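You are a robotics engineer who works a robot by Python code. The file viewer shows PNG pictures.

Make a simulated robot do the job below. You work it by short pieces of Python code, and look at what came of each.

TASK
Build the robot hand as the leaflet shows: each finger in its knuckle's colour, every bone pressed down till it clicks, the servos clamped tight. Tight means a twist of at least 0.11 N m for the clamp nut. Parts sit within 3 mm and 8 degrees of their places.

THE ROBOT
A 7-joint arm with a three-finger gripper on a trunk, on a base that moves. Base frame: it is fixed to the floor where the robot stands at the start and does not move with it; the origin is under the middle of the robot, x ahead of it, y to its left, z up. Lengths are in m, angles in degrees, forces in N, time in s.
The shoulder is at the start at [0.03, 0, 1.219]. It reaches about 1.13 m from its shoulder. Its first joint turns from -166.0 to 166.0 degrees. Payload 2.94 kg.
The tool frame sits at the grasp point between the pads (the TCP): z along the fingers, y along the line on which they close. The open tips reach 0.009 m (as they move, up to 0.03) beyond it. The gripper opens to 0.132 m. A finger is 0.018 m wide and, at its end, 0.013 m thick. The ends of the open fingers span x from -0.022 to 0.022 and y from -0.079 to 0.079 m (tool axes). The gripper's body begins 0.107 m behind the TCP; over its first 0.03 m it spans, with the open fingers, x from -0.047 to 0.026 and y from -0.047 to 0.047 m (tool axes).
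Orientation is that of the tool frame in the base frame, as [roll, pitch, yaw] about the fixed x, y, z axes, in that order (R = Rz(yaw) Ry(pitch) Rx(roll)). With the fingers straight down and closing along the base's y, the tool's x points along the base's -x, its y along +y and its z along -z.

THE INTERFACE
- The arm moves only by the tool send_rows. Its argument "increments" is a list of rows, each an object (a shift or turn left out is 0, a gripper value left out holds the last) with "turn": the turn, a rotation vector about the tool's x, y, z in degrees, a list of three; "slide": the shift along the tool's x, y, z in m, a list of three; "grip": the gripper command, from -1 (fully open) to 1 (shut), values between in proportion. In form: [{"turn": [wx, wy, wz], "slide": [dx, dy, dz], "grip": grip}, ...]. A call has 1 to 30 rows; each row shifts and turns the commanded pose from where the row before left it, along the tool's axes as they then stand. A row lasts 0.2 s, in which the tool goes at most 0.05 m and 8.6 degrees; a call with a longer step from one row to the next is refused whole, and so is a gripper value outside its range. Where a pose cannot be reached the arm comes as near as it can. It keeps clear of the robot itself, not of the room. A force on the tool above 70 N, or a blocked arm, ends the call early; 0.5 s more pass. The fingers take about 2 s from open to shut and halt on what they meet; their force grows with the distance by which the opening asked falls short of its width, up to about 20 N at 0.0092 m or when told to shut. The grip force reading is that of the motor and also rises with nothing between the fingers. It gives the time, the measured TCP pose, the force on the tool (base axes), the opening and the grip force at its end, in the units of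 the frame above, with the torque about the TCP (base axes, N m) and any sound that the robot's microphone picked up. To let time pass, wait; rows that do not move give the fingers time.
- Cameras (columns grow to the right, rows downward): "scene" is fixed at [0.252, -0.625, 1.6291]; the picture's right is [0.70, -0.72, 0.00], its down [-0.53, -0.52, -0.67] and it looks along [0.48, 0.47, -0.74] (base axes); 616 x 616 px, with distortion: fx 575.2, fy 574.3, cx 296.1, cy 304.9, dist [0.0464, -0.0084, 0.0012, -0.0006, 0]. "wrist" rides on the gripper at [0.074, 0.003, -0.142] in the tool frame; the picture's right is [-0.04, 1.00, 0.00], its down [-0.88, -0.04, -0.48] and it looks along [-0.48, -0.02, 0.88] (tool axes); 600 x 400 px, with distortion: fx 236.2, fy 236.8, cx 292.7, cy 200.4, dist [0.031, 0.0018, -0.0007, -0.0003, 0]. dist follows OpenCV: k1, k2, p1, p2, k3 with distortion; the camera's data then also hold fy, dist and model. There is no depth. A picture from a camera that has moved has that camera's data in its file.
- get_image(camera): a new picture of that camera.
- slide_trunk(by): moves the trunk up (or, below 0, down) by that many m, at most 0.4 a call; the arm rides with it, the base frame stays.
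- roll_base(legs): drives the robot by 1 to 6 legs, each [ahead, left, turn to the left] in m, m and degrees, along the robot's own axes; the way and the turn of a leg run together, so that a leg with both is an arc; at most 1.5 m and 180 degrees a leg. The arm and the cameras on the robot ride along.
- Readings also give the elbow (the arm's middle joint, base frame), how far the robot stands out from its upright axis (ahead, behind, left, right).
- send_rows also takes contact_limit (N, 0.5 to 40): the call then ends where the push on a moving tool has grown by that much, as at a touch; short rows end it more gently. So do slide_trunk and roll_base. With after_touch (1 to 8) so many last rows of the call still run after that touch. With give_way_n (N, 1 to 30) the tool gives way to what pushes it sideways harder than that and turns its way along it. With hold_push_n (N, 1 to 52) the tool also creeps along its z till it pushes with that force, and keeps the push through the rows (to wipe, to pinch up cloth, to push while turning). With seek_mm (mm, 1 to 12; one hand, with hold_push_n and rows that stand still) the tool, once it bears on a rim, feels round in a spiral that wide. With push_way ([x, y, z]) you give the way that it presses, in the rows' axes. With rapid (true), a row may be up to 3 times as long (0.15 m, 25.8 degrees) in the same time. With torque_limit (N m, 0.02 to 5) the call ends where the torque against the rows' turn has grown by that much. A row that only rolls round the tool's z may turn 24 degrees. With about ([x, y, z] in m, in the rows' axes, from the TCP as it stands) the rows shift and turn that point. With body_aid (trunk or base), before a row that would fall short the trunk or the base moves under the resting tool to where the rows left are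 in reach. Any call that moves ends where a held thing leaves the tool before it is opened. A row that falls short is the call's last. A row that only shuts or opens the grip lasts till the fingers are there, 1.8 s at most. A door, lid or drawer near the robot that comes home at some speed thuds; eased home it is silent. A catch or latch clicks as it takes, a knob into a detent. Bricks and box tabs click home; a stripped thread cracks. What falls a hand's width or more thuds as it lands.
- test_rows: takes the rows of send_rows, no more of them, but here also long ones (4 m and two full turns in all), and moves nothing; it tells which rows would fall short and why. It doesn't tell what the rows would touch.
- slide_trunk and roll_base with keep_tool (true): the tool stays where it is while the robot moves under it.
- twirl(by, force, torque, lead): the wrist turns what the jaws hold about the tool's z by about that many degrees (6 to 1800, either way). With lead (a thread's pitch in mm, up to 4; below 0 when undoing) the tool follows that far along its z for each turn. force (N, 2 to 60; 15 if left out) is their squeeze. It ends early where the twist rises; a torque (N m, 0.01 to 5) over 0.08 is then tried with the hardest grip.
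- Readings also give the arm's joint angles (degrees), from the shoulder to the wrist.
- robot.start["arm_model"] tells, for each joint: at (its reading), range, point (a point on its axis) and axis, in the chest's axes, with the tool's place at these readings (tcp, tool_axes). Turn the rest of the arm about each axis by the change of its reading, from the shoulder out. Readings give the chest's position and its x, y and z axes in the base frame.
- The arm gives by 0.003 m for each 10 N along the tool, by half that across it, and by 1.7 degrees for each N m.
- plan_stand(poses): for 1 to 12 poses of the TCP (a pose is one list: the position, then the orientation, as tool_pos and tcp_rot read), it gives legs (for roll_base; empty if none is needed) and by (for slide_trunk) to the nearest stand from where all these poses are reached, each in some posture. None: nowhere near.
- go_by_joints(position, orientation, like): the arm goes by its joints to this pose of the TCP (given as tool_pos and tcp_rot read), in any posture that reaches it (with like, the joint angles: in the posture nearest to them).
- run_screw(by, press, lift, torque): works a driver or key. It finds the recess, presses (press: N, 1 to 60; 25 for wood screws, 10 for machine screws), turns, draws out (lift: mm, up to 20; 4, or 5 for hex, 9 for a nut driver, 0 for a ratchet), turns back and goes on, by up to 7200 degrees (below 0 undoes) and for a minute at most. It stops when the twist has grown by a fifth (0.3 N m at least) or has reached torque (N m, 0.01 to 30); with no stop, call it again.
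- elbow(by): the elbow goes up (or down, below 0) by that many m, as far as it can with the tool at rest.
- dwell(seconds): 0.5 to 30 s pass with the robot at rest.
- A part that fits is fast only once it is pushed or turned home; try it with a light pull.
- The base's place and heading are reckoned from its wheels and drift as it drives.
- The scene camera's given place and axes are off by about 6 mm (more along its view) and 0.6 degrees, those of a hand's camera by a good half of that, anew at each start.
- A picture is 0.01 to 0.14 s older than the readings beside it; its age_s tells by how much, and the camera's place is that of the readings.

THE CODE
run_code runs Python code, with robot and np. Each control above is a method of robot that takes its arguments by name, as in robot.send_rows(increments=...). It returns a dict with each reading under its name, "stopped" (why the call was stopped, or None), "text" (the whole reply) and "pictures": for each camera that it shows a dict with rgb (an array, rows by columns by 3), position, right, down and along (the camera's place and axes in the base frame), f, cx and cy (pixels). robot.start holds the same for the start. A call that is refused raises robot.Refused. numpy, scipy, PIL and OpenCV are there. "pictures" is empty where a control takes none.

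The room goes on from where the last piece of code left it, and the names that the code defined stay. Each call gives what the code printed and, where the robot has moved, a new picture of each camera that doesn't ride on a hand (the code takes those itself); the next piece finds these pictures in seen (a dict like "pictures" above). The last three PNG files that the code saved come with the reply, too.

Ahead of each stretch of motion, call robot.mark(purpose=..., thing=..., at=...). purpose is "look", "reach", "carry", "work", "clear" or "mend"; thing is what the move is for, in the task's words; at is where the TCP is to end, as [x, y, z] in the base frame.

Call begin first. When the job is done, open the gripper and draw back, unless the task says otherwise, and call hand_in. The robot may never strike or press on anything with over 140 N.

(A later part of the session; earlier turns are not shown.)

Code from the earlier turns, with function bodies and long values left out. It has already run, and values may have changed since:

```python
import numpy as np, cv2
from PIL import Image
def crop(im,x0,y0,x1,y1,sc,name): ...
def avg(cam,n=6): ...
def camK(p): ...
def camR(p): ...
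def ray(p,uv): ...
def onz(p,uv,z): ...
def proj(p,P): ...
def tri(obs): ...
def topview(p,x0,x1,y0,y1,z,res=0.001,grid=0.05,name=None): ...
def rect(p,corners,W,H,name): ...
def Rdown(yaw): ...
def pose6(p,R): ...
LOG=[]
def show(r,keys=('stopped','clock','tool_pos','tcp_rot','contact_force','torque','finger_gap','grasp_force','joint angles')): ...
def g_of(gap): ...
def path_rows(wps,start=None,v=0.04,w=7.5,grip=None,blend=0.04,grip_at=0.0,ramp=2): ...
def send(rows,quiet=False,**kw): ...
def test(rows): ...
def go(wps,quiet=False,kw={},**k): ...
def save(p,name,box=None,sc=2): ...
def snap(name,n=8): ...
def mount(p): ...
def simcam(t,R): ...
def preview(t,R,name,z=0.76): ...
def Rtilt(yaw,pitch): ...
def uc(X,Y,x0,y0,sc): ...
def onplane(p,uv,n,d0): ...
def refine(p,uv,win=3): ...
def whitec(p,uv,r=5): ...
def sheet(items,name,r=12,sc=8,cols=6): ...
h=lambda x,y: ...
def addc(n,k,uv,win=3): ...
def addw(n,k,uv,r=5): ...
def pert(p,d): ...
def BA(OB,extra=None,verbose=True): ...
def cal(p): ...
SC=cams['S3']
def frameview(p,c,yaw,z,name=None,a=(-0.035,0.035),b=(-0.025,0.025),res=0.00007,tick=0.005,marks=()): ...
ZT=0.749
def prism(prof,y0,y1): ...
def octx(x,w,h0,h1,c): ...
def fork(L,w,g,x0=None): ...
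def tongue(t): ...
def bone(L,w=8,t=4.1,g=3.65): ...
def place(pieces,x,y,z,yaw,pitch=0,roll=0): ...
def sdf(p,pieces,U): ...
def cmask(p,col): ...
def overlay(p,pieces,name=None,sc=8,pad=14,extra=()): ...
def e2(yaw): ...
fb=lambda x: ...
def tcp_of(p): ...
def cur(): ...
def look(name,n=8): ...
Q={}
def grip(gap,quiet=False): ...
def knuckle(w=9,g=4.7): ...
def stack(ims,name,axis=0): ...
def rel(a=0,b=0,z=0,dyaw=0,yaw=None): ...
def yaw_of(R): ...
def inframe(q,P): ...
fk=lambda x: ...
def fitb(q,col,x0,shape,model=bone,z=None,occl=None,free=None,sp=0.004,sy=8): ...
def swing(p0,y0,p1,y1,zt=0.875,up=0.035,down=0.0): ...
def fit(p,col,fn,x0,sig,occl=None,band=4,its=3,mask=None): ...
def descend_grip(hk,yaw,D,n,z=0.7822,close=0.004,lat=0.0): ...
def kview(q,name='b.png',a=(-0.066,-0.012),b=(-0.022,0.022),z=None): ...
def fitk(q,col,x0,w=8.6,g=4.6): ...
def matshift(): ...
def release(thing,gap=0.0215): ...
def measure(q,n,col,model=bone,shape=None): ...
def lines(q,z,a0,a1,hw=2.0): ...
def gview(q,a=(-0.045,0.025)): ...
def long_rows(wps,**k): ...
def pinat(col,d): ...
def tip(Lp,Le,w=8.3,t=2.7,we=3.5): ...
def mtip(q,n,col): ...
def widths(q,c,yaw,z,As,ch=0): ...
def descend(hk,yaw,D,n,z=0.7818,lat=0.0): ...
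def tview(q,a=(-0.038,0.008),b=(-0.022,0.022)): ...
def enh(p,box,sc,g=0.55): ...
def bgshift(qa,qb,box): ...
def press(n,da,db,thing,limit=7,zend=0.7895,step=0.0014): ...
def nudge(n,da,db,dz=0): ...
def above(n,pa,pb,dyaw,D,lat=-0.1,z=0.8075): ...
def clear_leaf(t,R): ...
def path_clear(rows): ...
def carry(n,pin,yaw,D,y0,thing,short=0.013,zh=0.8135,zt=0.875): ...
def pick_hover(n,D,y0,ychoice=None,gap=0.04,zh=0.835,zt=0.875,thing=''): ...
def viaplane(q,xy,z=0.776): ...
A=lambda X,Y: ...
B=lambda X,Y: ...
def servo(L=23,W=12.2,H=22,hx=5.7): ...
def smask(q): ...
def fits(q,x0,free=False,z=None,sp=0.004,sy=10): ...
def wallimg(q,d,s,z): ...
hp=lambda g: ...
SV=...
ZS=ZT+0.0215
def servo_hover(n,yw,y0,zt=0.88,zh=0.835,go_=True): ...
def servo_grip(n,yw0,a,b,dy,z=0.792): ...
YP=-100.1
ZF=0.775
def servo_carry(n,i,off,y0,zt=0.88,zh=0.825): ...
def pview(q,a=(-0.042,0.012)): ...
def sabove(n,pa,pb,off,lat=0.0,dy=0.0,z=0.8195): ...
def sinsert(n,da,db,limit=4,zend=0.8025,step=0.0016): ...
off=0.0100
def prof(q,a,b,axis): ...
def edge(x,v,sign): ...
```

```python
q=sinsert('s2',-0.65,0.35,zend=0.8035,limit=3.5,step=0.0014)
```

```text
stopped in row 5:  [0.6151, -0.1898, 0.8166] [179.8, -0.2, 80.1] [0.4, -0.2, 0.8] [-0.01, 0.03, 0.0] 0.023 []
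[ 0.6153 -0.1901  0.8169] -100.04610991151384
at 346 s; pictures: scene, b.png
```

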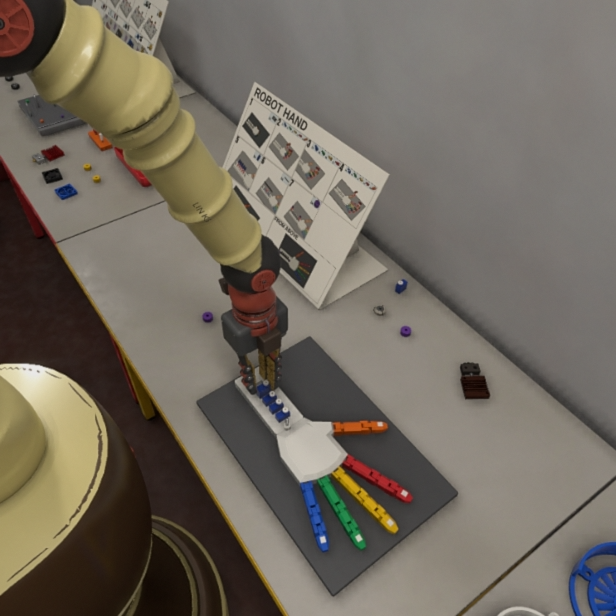

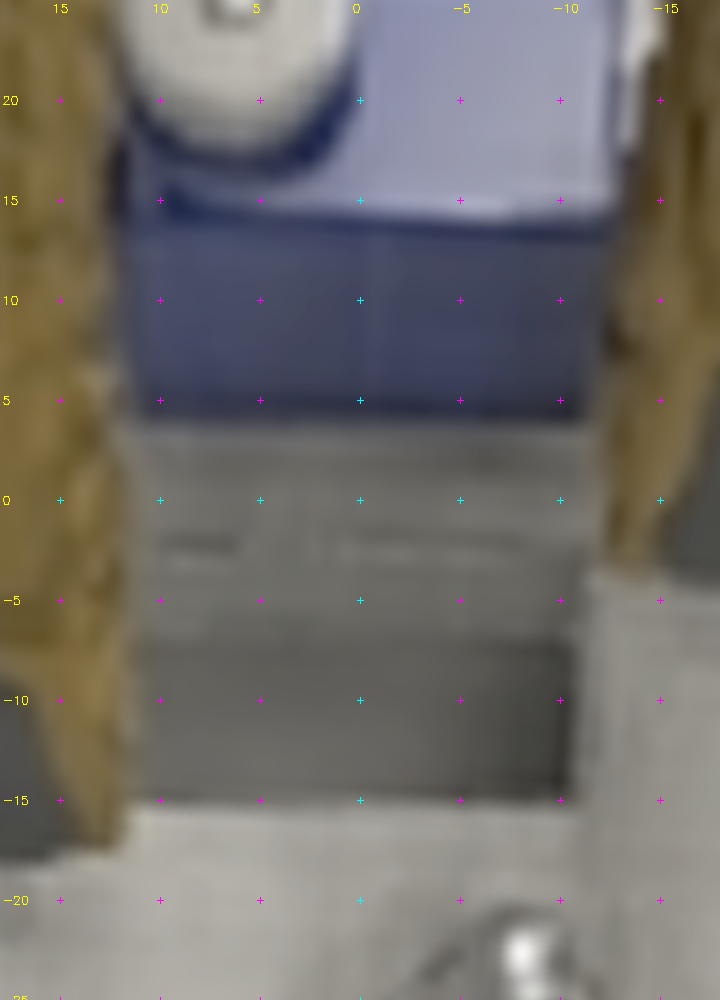

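```python
def sedges(k):
    q_=Q[k]
    x,o=prof(q_,(-0.02,-0.010),(-0.008,0.006),0); e1=edge(x,o.mean(1),-1)
    x,o=prof(q_,(0.001,0.010),(-0.008,0.006),0); e2_=edge(x,o[:,0],-1)
    x,o=prof(q_,(-0.014,-0.009),(-0.0145,-0.008),1); e3=edge(x,o.mean(1),-1)
    x,o=prof(q_,(0.006,0.008),(-0.0145,-0.008),1); e4=edge(x,o[:,2]-o[:,0],1)
    x,o=prof(q_,(0.006,0.008),(0.008,0.0145),1); e5=edge(x,o[:,2]-o[:,0],-1)
    print(k,np.round(q_['tcp'][0],4),round(yaw_of(q_['tcp'][1]),2),'nextpocket near',e1,'servo edge',e2_,'pocket -b',e3,'servo b',e4,e5)
for k in ['s3_p','s4_p','s4_n','s1_a','s1_p','s2_a','s2_p']: sedges(k)
print(LOG[-1])
```

```text
s3_p [ 0.6055 -0.2476  0.808 ] -100.25 nextpocket near -16.2 servo edge 2.85 pocket -b -10.85 servo b -12.15 11.75
s4_p [ 0.6095 -0.228   0.8076] -100.05 nextpocket near -15.35 servo edge 3.75 pocket -b -11.65 servo b -12.1 11.75
s4_n [ 0.6094 -0.2287  0.8172] -100.13 nextpocket near -15.15 servo edge 3.6 pocket -b -11.8 servo b -12.5 12.25
s1_a [ 0.6117 -0.2084  0.8198] -100.18 nextpocket near -14.5 servo edge 5.1 pocket -b -11.15 servo b -12.3 12.55
s1_p [ 0.6121 -0.2085  0.8085] -100.15 nextpocket near -14.6 servo edge 4.45 pocket -b -11.15 servo b -11.85 11.85
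s2_a [ 0.6158 -0.1901  0.8197] -99.99 nextpocket near -15.65 servo edge 5.1 pocket -b -11.5 servo b -12.4 12.45
s2_p [ 0.6153 -0.1901  0.8169] -100.05 nextpocket near -15.3 servo edge 3.8 pocket -b -10.75 servo b -12.3 12.3
clock: 345.8
tool_pos: [0.6151, -0.1898, 0.8166]
tcp_rot: [179.8, -0.2, 80.1]
contact_force: [0.4, -0.2, 0.8]
torque: [-0.01, 0.03, 0.0]
finger_gap: 0.023
grasp_force: 19.6
joint angles: [16.6, 3.0, 43.1, 111.3, 1.0, 22.3, 82.5]
elbow: [0.4173, -0.1356, 1.4531]
joints allow a turn about the tool's z of: [90.0, -250.0]
trunk travel left (down, up): [-0.168, 0.372]
robot x, y, heading: [0.196, -0.0776, 0.1]
stands out: [0.477, 0.294, 0.274, 0.27]
chest position: [0.202, -0.0778, 1.1036]
chest axes: [[1.0, 0.0009, -0.0034], [-0.0009, 1.0, -0.0001], [0.0034, 0.0001, 1.0]]
stopped in row 5: the force on the tool changed by as much as was asked; the commanded pose now lies on the row's line, as far along as the tool got
at 346 s; pictures: none, as the robot has not moved
```

```python
t,R=cur(); robot.mark(purpose='mend',thing='servo',at=[float(t[0]+0.0005),float(t[1]),0.808])
q=nudge('s2',0.0,0.55,-0.5); sedges('s2_n')
```

```text
[0.6165, -0.1904, 0.8187] [179.9, -0.2, 80.0] [-0.9, 0.4, -0.3]
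s2_n [ 0.616  -0.1908  0.8189] -100.07 nextpocket near -14.7 servo edge 4.6 pocket -b -12.35 servo b -12.55 12.35
at 347 s; pictures: scene
```

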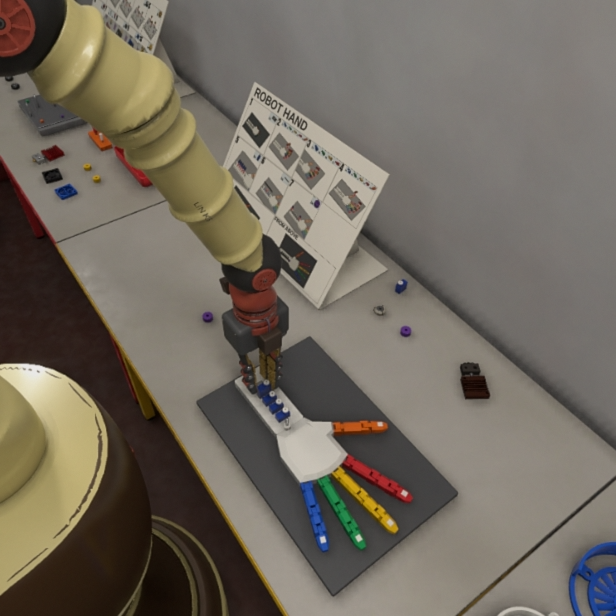

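```python
q=sinsert('s2',0.15,0.0,zend=0.8035,limit=3.5,step=0.0014); sedges('s2_p')
```

```text
stopped in row 4:  [0.6162, -0.1903, 0.8184] [179.8, -0.2, 80.1] [-1.1, 0.2, 0.7] [0.01, 0.02, -0.01] 0.023 []
[ 0.6167 -0.1902  0.8184] -99.99813848043308
s2_p [ 0.6167 -0.1902  0.8184] -100.0 nextpocket near -14.7 servo edge 4.4 pocket -b -11.85 servo b -12.45 12.35
at 348 s; pictures: scene, b.png
```

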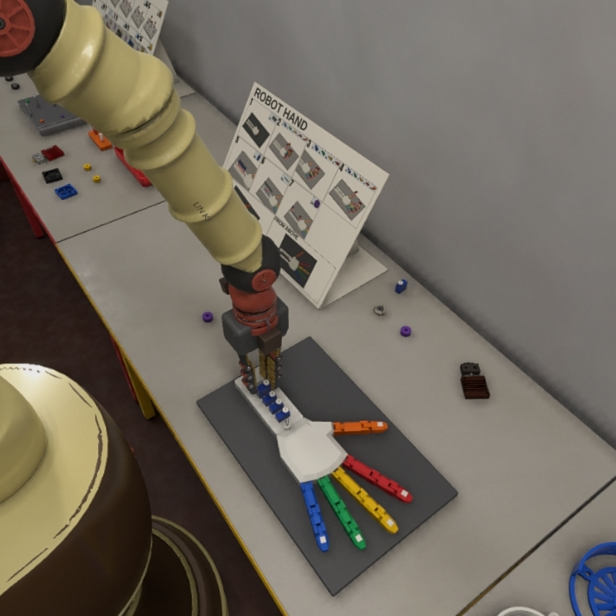

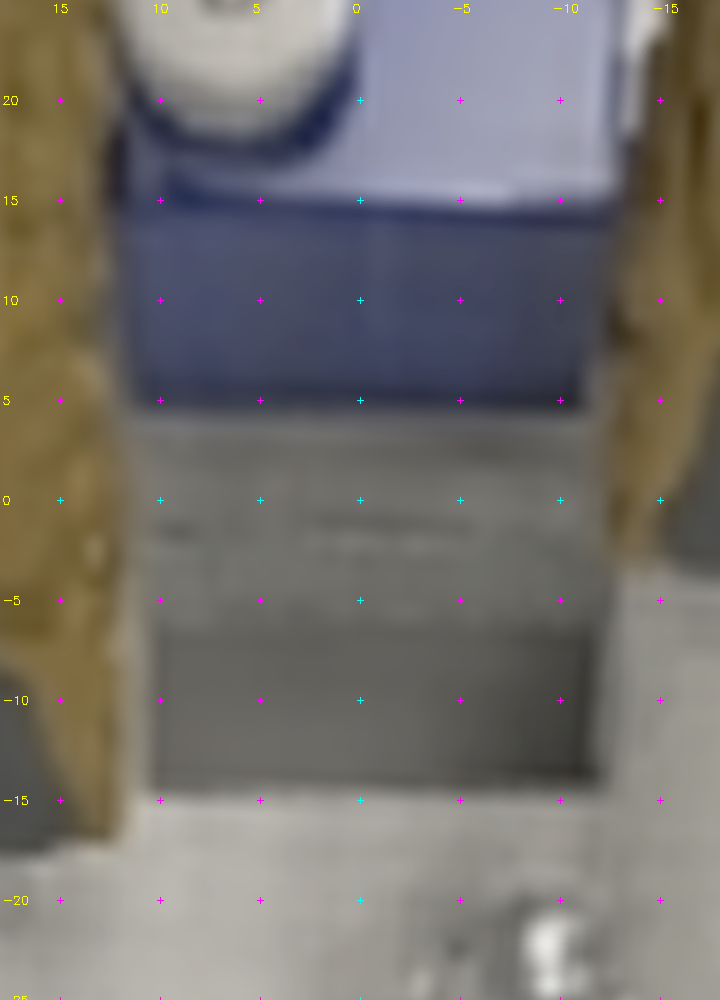

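```python
def slope(q_,a,sign,ch,bs=np.arange(-9,8.1,1.5)):
    es=[]
    for b in bs:
        x,o=prof(q_,a,((b-0.75)/1000,(b+0.75)/1000),0); v=o.mean(1) if ch is None else o[:,ch]
        es.append(edge(x,v,sign))
    c=np.polyfit(bs,es,1); return round(np.degrees(c[0]),2),round(c[1],2)
for k in ['s3_a','s3_p','s4_a','s4_n','s4_p','s1_a','s1_p','s2_k','s2_a','s2_n','s2_p']:
    q_=Q[k]
    x,o=prof(q_,(0.001,0.010),(-0.008,0.006),0); e=edge(x,o[:,0],-1)/1000
    x,o=prof(q_,(-0.02,-0.010),(-0.008,0.006),0); e1=edge(x,o.mean(1),-1)/1000
    x,o=prof(q_,(e+0.006,e+0.016),(-0.010,-0.002),0); e3=edge(x,o[:,2],1)/1000
    print(k,'pocket',slope(q_,(e1-0.002,e1+0.002),-1,None),'servo bottom',slope(q_,(e-0.002,e+0.002),-1,0),'servo top',slope(q_,(e3-0.002,e3+0.002),1,2,np.arange(-10,0.1,1.0)))
stack([frameview(Q[k],Q[k]['tcp'][0],yaw_of(Q[k]['tcp'][1]),ZF,None,a=(-0.018,0.03),b=(-0.016,0.016),res=0.00007) for k in ['s4_n','s1_a','s2_p']],'b.png') if False else None
Image.fromarray(np.hstack([frameview(Q[k],Q[k]['tcp'][0],yaw_of(Q[k]['tcp'][1]),ZF,None,a=(-0.018,0.03),b=(-0.016,0.016),res=0.00007) for k in ['s4_n','s1_a','s2_p']])).save('b.png')
```

```text
s3_a pocket (np.float64(-0.85), np.float64(-17.24)) servo bottom (np.float64(-1.26), np.float64(1.7)) servo top (np.float64(1.22), np.float64(14.43))
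s3_p pocket (np.float64(-0.28), np.float64(-16.19)) servo bottom (np.float64(0.03), np.float64(2.82)) servo top (np.float64(0.99), np.float64(9.23))
s4_a pocket (np.float64(-0.3), np.float64(-15.68)) servo bottom (np.float64(-0.16), np.float64(4.75)) servo top (np.float64(0.49), np.float64(15.53))
s4_n pocket (np.float64(-0.83), np.float64(-15.17)) servo bottom (np.float64(-0.02), np.float64(3.65)) servo top (np.float64(0.44), np.float64(14.38))
s4_p pocket (np.float64(-0.65), np.float64(-15.33)) servo bottom (np.float64(0.74), np.float64(3.75)) servo top (np.float64(0.44), np.float64(9.73))
s1_a pocket (np.float64(-1.01), np.float64(-14.49)) servo bottom (np.float64(-0.59), np.float64(5.05)) servo top (np.float64(1.88), np.float64(15.84))
s1_p pocket (np.float64(-0.65), np.float64(-14.6)) servo bottom (np.float64(-0.67), np.float64(4.48)) servo top (np.float64(1.35), np.float64(10.38))
s2_k pocket (np.float64(0.11), np.float64(-13.04)) servo bottom (np.float64(-0.7), np.float64(7.66)) servo top (np.float64(1.28), np.float64(18.68))
s2_a pocket (np.float64(-0.61), np.float64(-15.64)) servo bottom (np.float64(0.49), np.float64(5.06)) servo top (np.float64(0.91), np.float64(15.61))
s2_n pocket (np.float64(-0.79), np.float64(-14.71)) servo bottom (np.float64(-0.56), np.float64(4.56)) servo top (np.float64(0.91), np.float64(15.26))
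s2_p pocket (np.float64(-0.45), np.float64(-14.74)) servo bottom (np.float64(-0.39), np.float64(4.35)) servo top (np.float64(1.02), np.float64(15.02))
at 348 s; pictures: b.png
```

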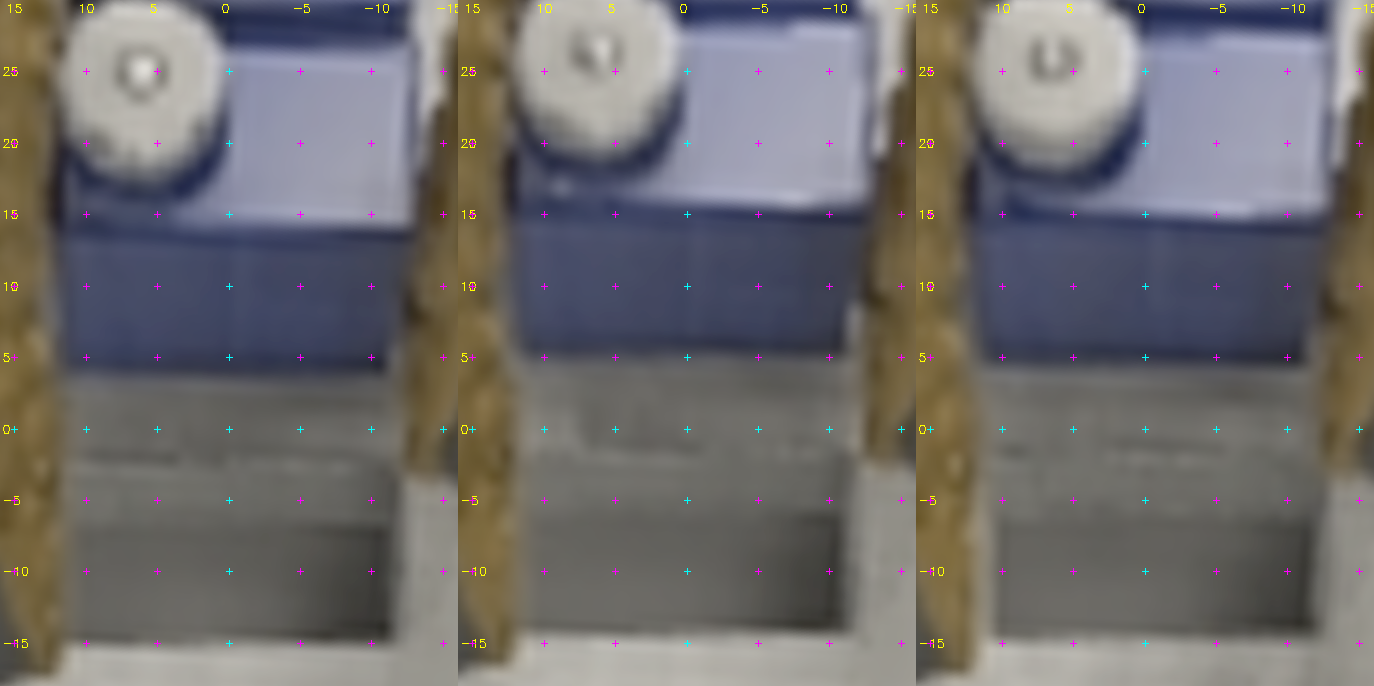

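```python
q=sinsert('s2',0.05,-0.5,zend=0.8035,limit=4.5,step=0.0014); sedges('s2_p')
```

```text
stopped in row 5:  [0.615, -0.191, 0.8179] [179.8, -0.2, 80.0] [-1.2, -0.2, -0.8] [0.03, 0.05, 0.03] 0.023 []
[ 0.6149 -0.1914  0.8174] -100.10280150844642
s2_p [ 0.6149 -0.1914  0.8174] -100.1 nextpocket near -15.85 servo edge 3.95 pocket -b -11.65 servo b -12.4 12.35
at 350 s; pictures: scene, b.png
```

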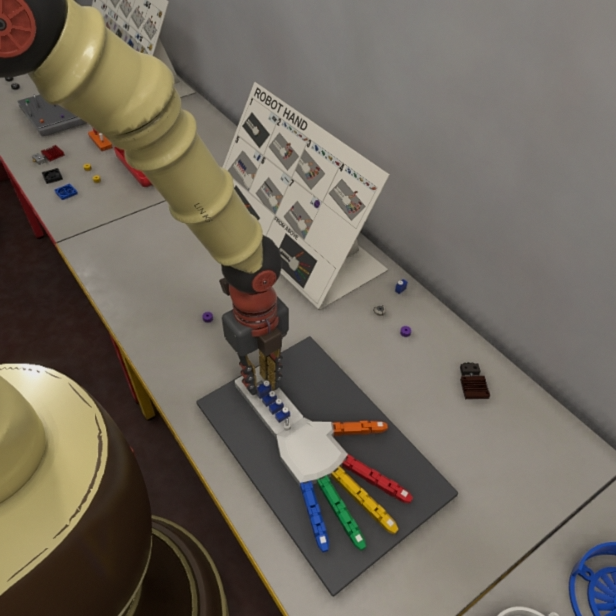

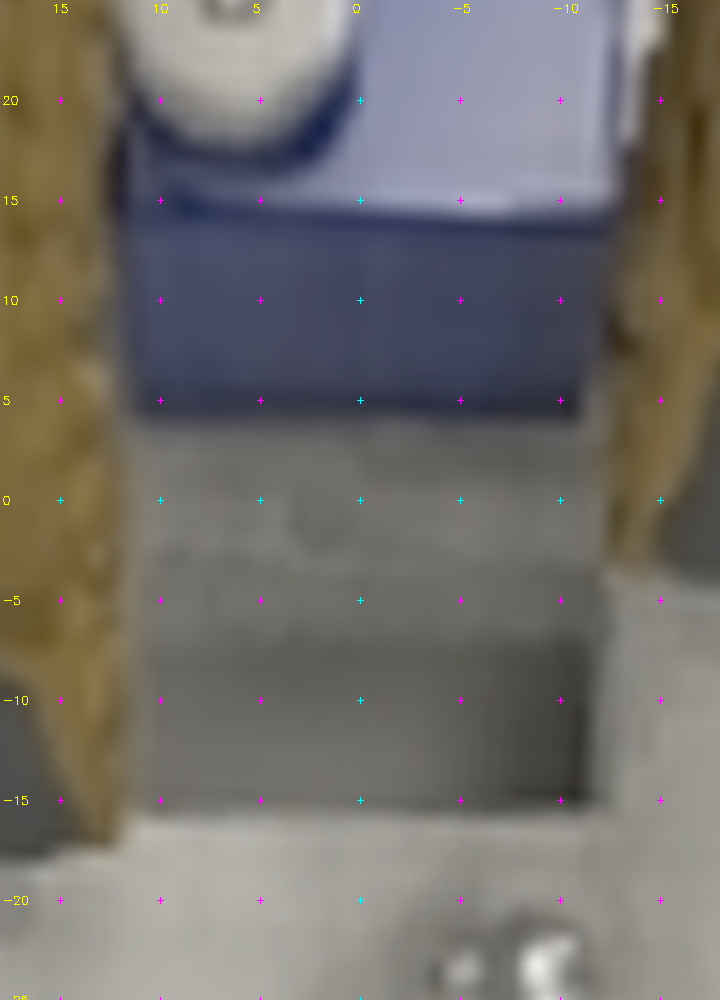

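```python
t,R=cur(); robot.mark(purpose='work',thing='servo',at=[float(t[0]),float(t[1]+0.0006),0.808])
r=send([{}]*3,hold_push_n=8,seek_mm=2,quiet=True); print(r['text'])
q=look('s2_p'); pview(q,a=(-0.025,0.025)); sedges('s2_p')
```

```text
clock: 367.4
tool_pos: [0.6142, -0.191, 0.8087]
tcp_rot: [179.2, -1.6, 81.5]
contact_force: [-0.6, 0.9, 9.2]
mean force: [-1.22, 0.85, 6.83]
torque: [-0.03, 0.05, 0.0]
finger_gap: 0.0234
grasp_force: 20.0
joint angles: [17.8, 4.0, 43.8, 110.9, 4.6, 20.8, 76.5]
elbow: [0.4275, -0.1401, 1.4478]
joints allow a turn about the tool's z of: [90.0, -250.0]
the tool went since the first touch: [-0.0018, -0.0011, -0.0003]
trunk travel left (down, up): [-0.168, 0.372]
robot x, y, heading: [0.196, -0.0775, 0.1]
stands out: [0.474, 0.294, 0.275, 0.27]
chest position: [0.2003, -0.0761, 1.1032]
chest axes: [[1.0, 0.0012, -0.0028], [-0.0012, 1.0, -0.0005], [0.0028, 0.0005, 1.0]]
[ 0.6138 -0.1905  0.8077] -98.4985998523589
s2_p [ 0.6138 -0.1905  0.8077] -98.5 nextpocket near -16.0 servo edge 3.2 pocket -b -10.35 servo b -11.8 12.4
at 367 s; pictures: scene, b.png
```

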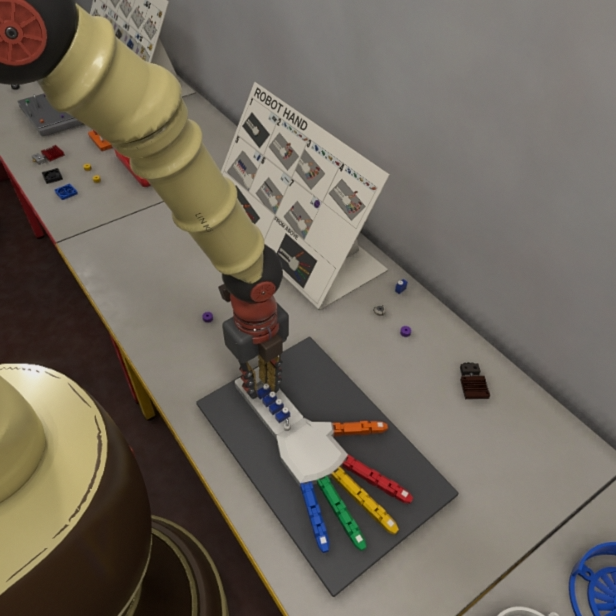

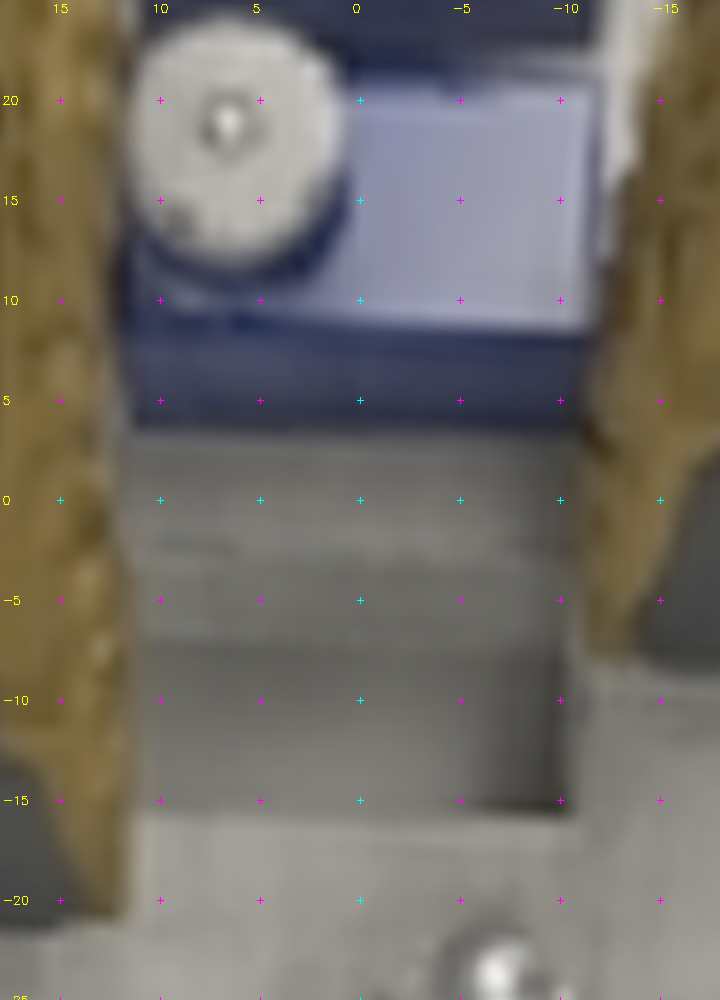

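```python
release('servo',0.029)
q=look('s2_r'); pview(q,a=(-0.04,0.025)); sedges('s2_r')
matshift()
```

```text
released 0.0293 [0.1, -0.6, 0.9] [0.615, -0.1918, 0.8071]
[ 0.6157 -0.1923  0.8076] -98.49884504383537
s2_r [ 0.6157 -0.1923  0.8076] -98.5 nextpocket near -16.5 servo edge 2.65 pocket -b -11.75 servo b -13.45 11.05
[('A', array([0.71, 0.37])), ('B', array([0.36, 0.53])), ('C', array([-0.19,  0.32])), ('D', array([-0.08,  0.6 ]))]
at 369 s; pictures: scene, b.png
```

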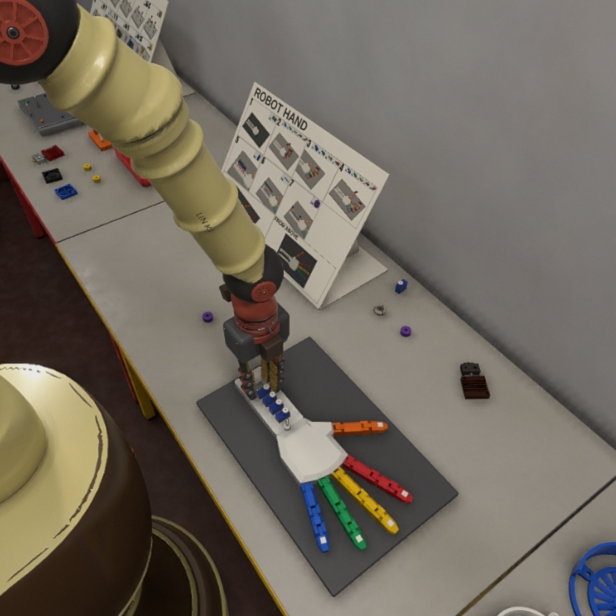

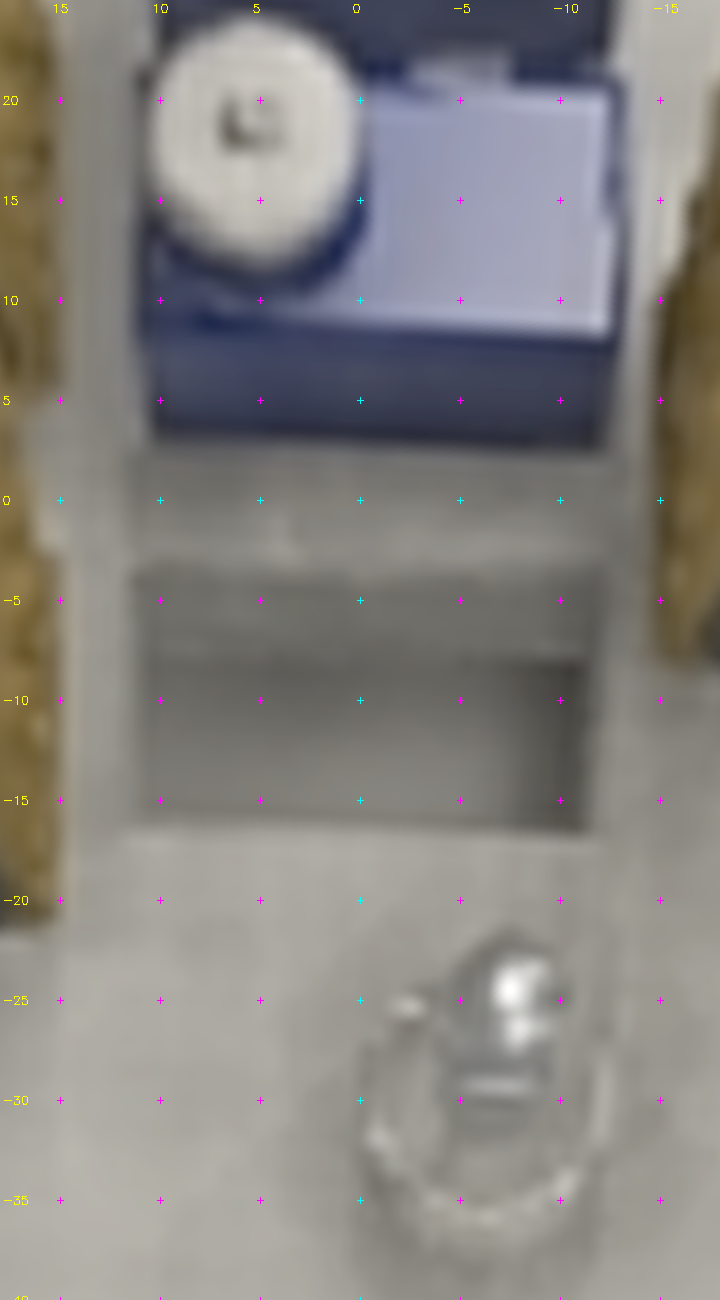

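```python
OFF=0.0085
n='s5'; yw=84; nW=np.array([0.983,-0.185])
g=np.array(SV[n][:2])-e2(yw)*OFF; hov=np.r_[g-nW*0.020,0.835]; t,R=cur()
wps=swing(t,-98.5,hov,yw,zt=0.88,up=0.045)
rows,kw=long_rows(wps,grip=g_of(0.036),grip_at=0.25); pc=path_clear(rows); print(pc,len(rows),kw, clear_leaf(np.r_[g,0.792],Rdown(yw)))
assert pc[0]>0.012
robot.mark(purpose='reach',thing='servo',at=[float(g[0]),float(g[1]),0.792])
r=send(rows+[{}]*min(2,30-len(rows)),True,**kw); print(r['stopped'],r['tool_pos'],r['tcp_rot'],r['joint angles'],r['elbow'],'err',np.round((cur()[0]-hov)*1000,1))
q=look('s5_h'); save(q,'a.png',None,2) if False else Image.fromarray(q['rgb']).resize((1200,800),Image.BICUBIC).save('a.png')
frameview(q,SV[n][:2],yw,ZS,'b.png',a=(-0.022,0.016),b=(-0.02,0.02),res=0.00005);
```

```text
(np.float64(0.0176), 22) 25 {} 0.030642613623220988
None [0.972, -0.2218, 0.8317] [179.7, 0.0, -97.4] [11.2, 47.6, 19.9, 56.5, 0.2, 55.8, -93.9] [0.6064, -0.1515, 1.3024] err [-4.  -6.5 -3.3]
at 375 s; pictures: scene, a.png, b.png
```

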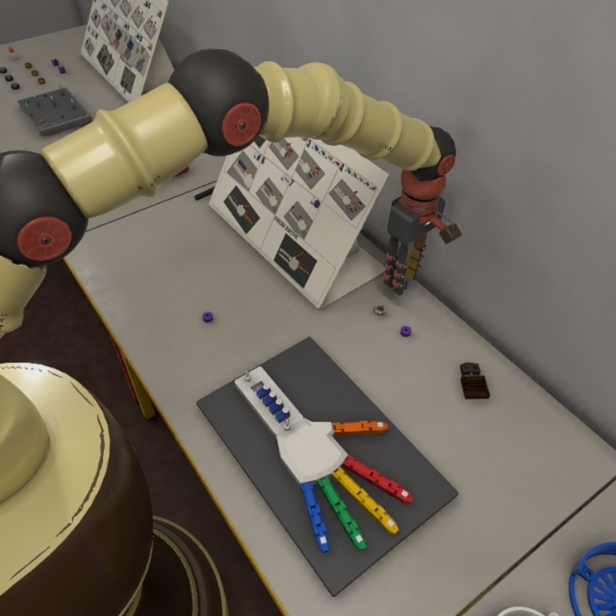

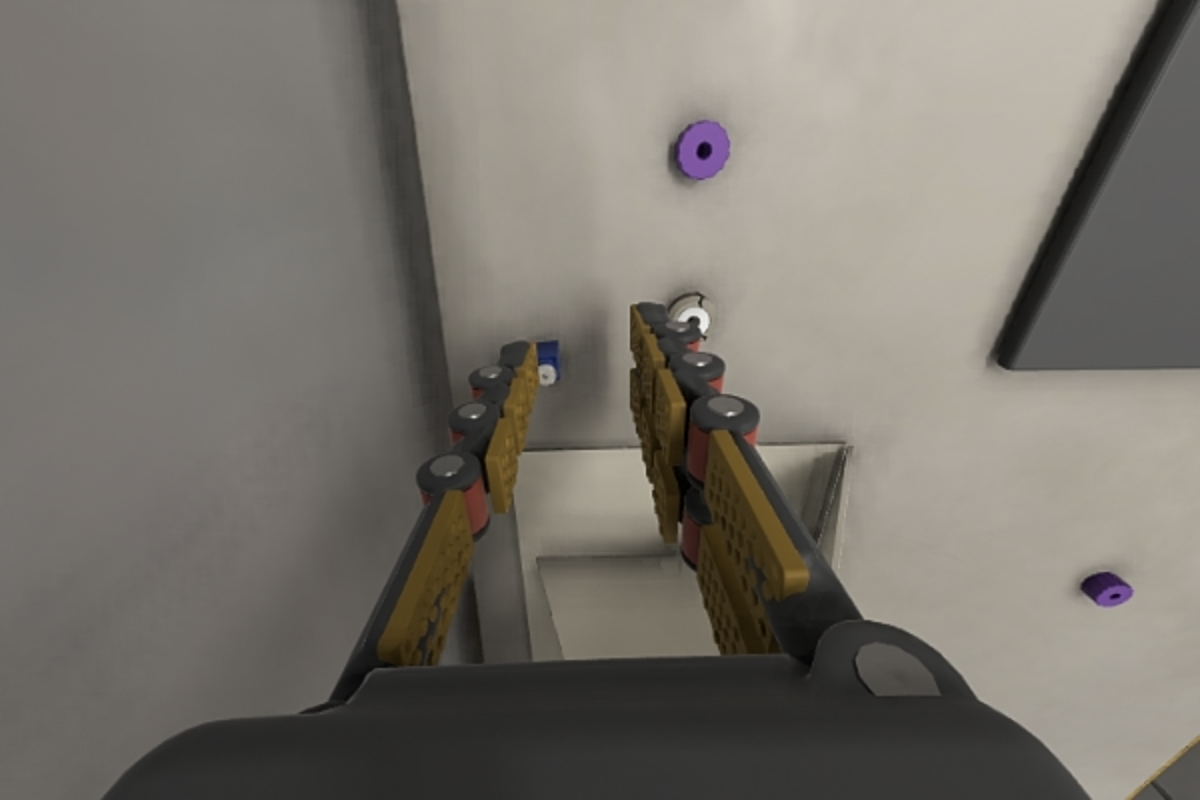

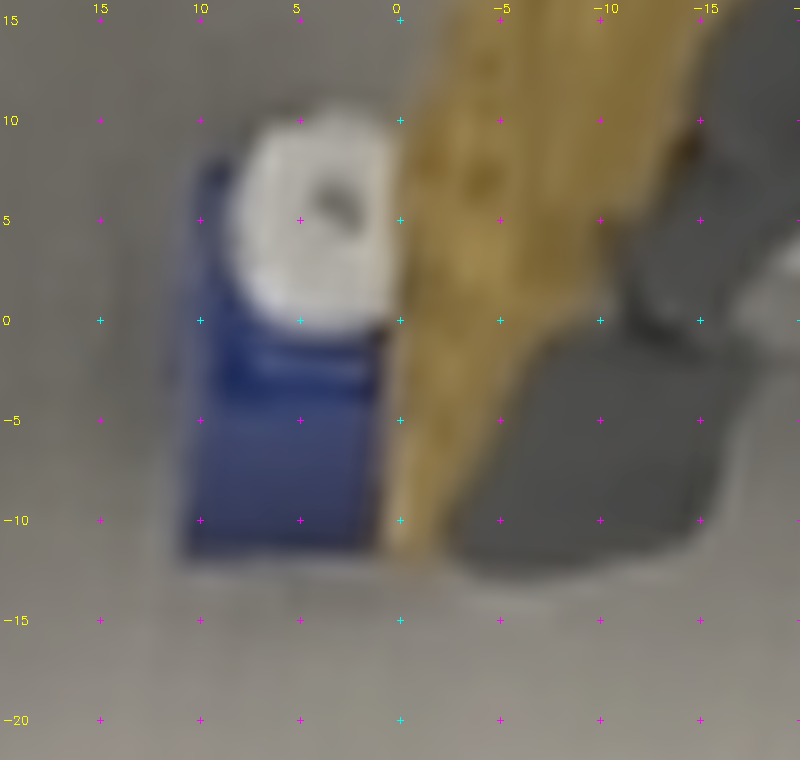

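```python
s=avg('scene',12); S=dict(SC); S['rgb']=s['rgb']; qq=look('s5_h',16)
tW=np.array([0.185,0.983])
def wallview(p,d,u=(-0.30,0.06),z=(0.755,0.93),res=0.001):
    Z,U=np.meshgrid(np.arange(z[1],z[0],-res),np.arange(u[1],u[0],-res),indexing='ij')
    P=np.stack([d*nW[0]+U*tW[0],d*nW[1]+U*tW[1],Z],-1); uv=proj(p,P).astype(np.float32)
    o=cv2.remap(p['rgb'].astype(np.float32).mean(2),uv[...,0],uv[...,1],cv2.INTER_CUBIC,borderValue=np.nan)
    return o
from scipy.ndimage import gaussian_filter as gf
def bp(o,s1=2.5,s2=12):
    m=np.isfinite(o).astype(float); o=np.nan_to_num(o)
    return (gf(o,s1)/np.maximum(gf(m,s1),1e-3)-gf(o,s2)/np.maximum(gf(m,s2),1e-3))*np.where(m>0,1,np.nan)
ims=[]
for p in (S,qq):
    o=wallview(p,1.085); b=np.nan_to_num(bp(o)); ims.append(np.hstack([np.clip(np.nan_to_num(o)*2-100,0,255),np.clip(128+b*60,0,255)]))
Image.fromarray(np.vstack(ims).astype(np.uint8)).resize((1440,700),Image.BICUBIC).save('a.png')
print(qq['position'],qq['position'][:2]@nW)
```

```text
[ 0.9602 -0.2973  0.9728] 0.9988550563485772
at 375 s; pictures: a.png
```

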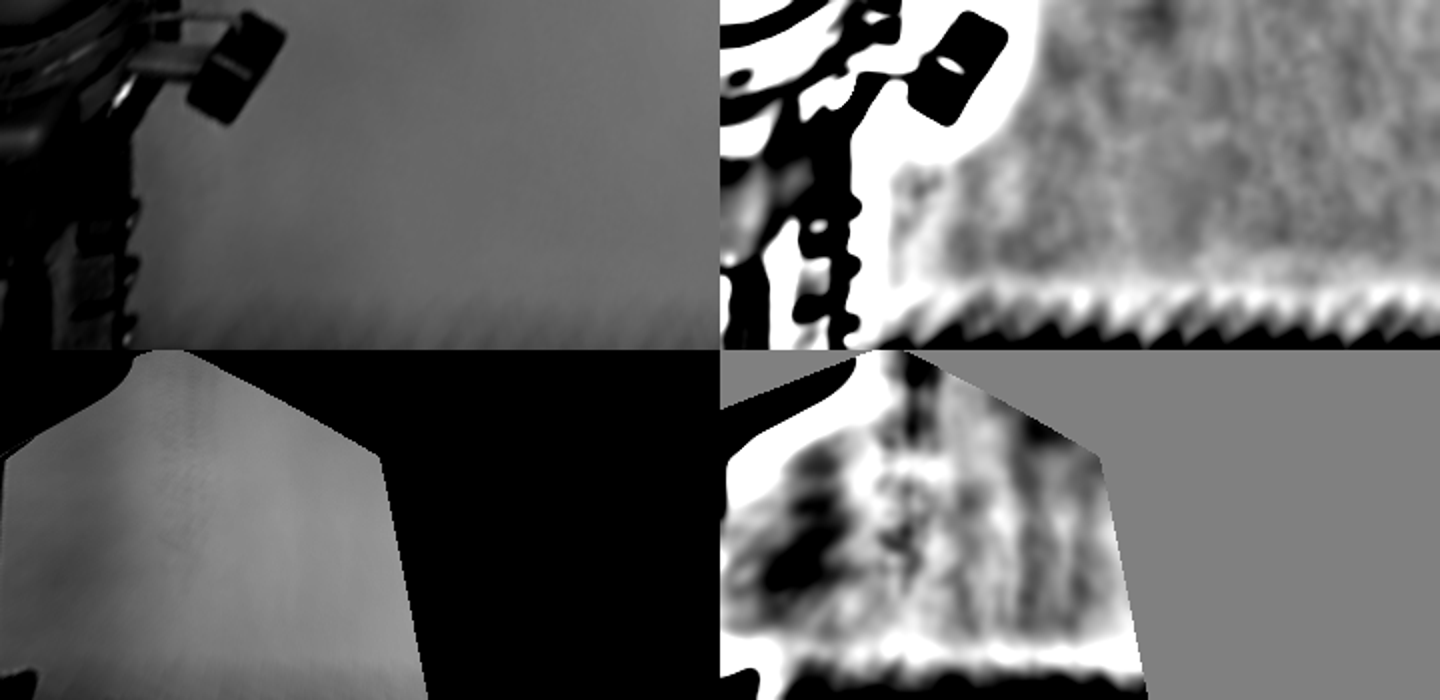

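```python
def repl(q,c,yaw,a,b,z0,z1):
    P=np.r_[np.array(c[:2])+(e2(yaw)*a+e2(yaw+90)*b)/1000,z0]; C=q['position']; return C+(P-C)*(z1-C[2])/(z0-C[2])
h=repl(qq,SV['s5'],84,4.8,3.2,ZS,0.777); cb=repl(qq,SV['s5'],84,-12.2,11.0,ZS,ZT); cb2=repl(qq,SV['s5'],84,-11.8,1.0,ZS,ZT)
print(ZS,h,cb,cb2)
c1=h[:2]-e2(174)*0.00565; c2=cb[:2]-e2(174)*0.0114+e2(84)*0.006; print(c1,c2)
SV['s5']=(*((c1+c2)/2),174)
g=np.array(SV['s5'][:2])-e2(84)*OFF
tgt=(np.r_[g,0.816],Rdown(84))
print(g,clear_leaf(*tgt))
rows=path_rows([tgt],v=0.005,ramp=1)+[{},{}]
r=send(rows,True,contact_limit=3); print(r['stopped'],r['tool_pos'],r['tcp_rot'],r['contact_force'],len(rows))
q=look('s5_h2'); frameview(q,SV['s5'][:2],84,ZS,'b.png',a=(-0.022,0.016),b=(-0.02,0.02),res=0.00005);
```

```text
0.7705 [ 0.9927 -0.2083  0.777 ] [ 0.9868 -0.2134  0.749 ] [ 0.9979 -0.2141  0.749 ]
[ 0.9984 -0.2089] [ 0.9988 -0.2087]
[ 0.9977 -0.2172] 0.02231208177360437
None [0.998, -0.2178, 0.8165] [-180.0, 0.2, -95.9] [-0.6, -0.4, -0.3] 10
at 378 s; pictures: scene, b.png
```

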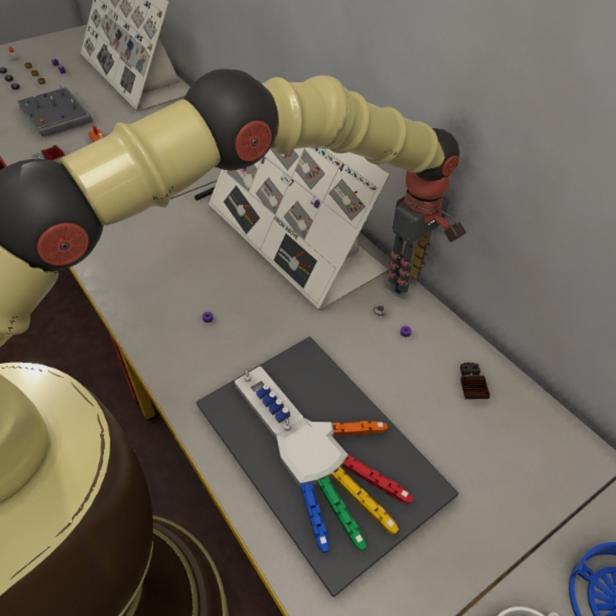

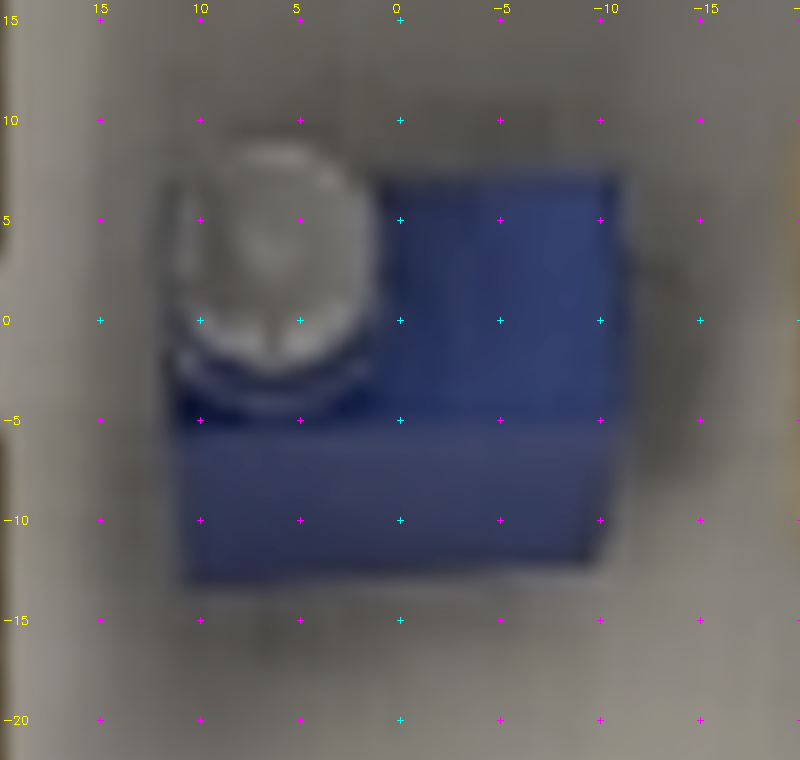

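```python
c=np.array(SV['s5'][:2])+(e2(84)*0.95+e2(174)*0.15)/1000; yw=85.6
g=c-e2(yw)*OFF; tgt=(np.r_[g,0.792],Rdown(yw))
r=send(path_rows([tgt],v=0.012,ramp=1)+[{},{},{'grip':g_of(0.010)}],True); print(r['stopped'],r['tool_pos'],r['tcp_rot'],r['contact_force'],r['finger_gap'],r['grasp_force'])
q=look('s5_c'); t,R=q['tcp']; frameview(q,t,yaw_of(R),ZS,'b.png',a=(-0.012,0.024),b=(-0.02,0.02),res=0.00005);
```

```text
None [0.9973, -0.2152, 0.7923] [-180.0, -0.5, -94.1] [-0.1, 0.0, 0.9] 0.0235 19.9
at 380 s; pictures: scene, b.png
```

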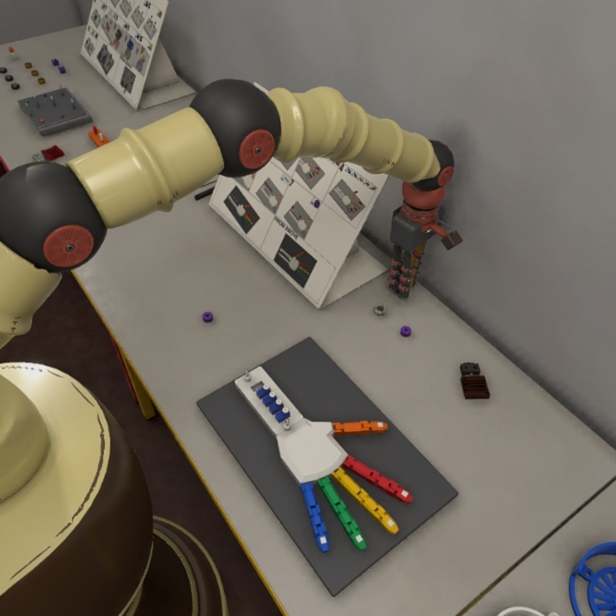

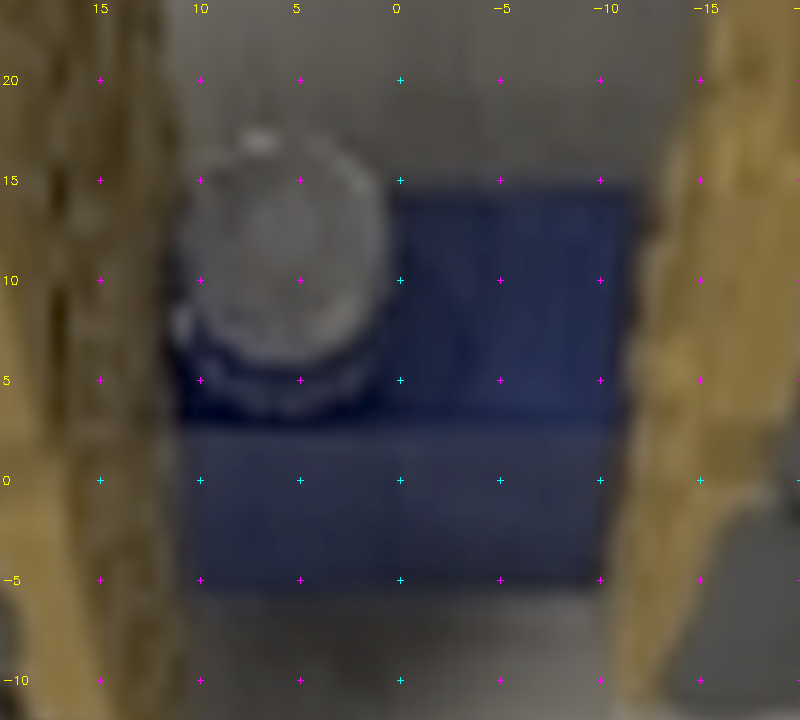

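```python
off=0.0086
p1=np.array([0.6172,-0.1815])
hov=np.r_[p1-e2(YP)*off,0.826]; t,R=cur()
wps=swing(t,yw,hov,YP,zt=0.885,down=0.04,up=0.045); wps[0]=(wps[0][0]+[-0.008,0,0],wps[0][1])
rows,kw=long_rows(wps); pc=path_clear(rows); print('leaflet clearance',pc,len(rows),kw); assert pc[0]>0.012
robot.mark(purpose='carry',thing='servo',at=[float(hov[0]),float(hov[1]),0.8075])
r=send(rows+[{}]*min(2,30-len(rows)),True,**kw); print(r['stopped'],r['tool_pos'],r['tcp_rot'],r['finger_gap'],r['joint angles'],'err',np.round((cur()[0]-hov)*1000,1))
q=look('s5_k'); pview(q,a=(-0.03,0.022))
```

```text
leaflet clearance (np.float64(0.0144), 3) 27 {}
None [0.6188, -0.1704, 0.8258] [-179.9, -0.3, 79.7] 0.0235 [13.8, 2.3, 42.4, 111.5, 1.2, 23.8, 85.4] err [ 0.1  2.6 -0.2]
[ 0.6199 -0.1707  0.8258] -100.31500900883638
at 386 s; pictures: scene, b.png
```

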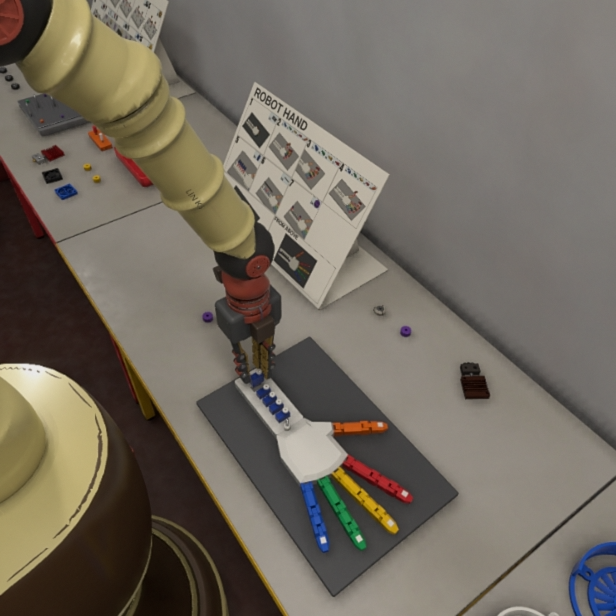

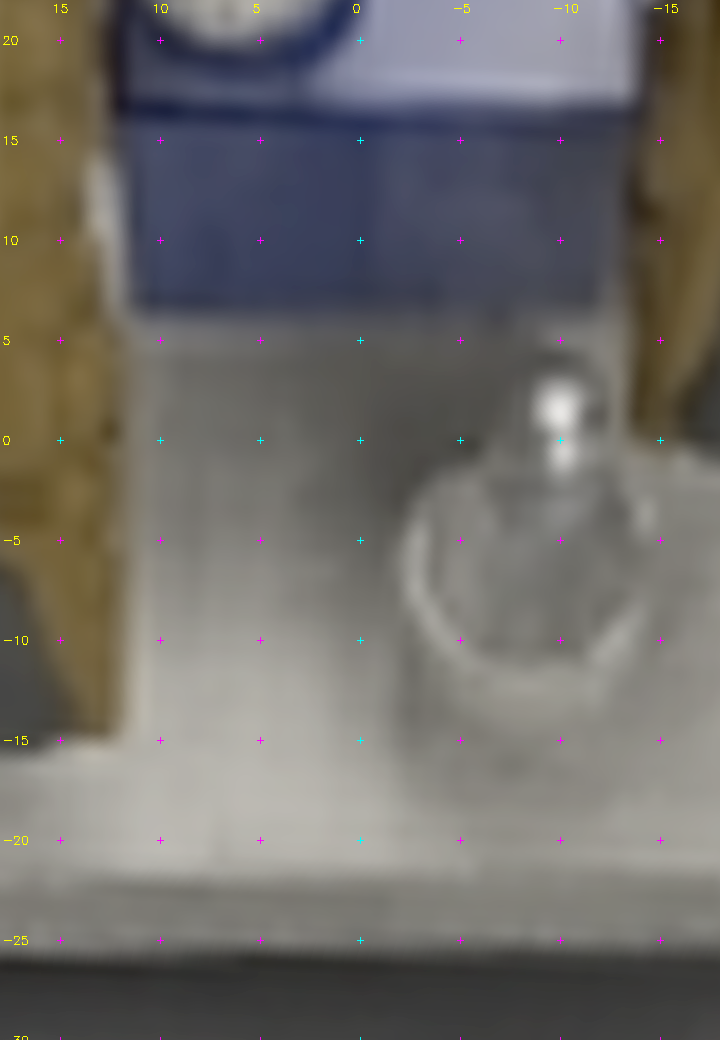

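```python
Image.fromarray(np.hstack([frameview(Q[k],Q[k]['tcp'][0],yaw_of(Q[k]['tcp'][1]),ZF,None,a=(-0.055,0.025),b=(-0.035,0.035),res=0.00012) for k in ['s2_k','s5_k']])).save('b.png')
```

```text
at 386 s; pictures: b.png
```

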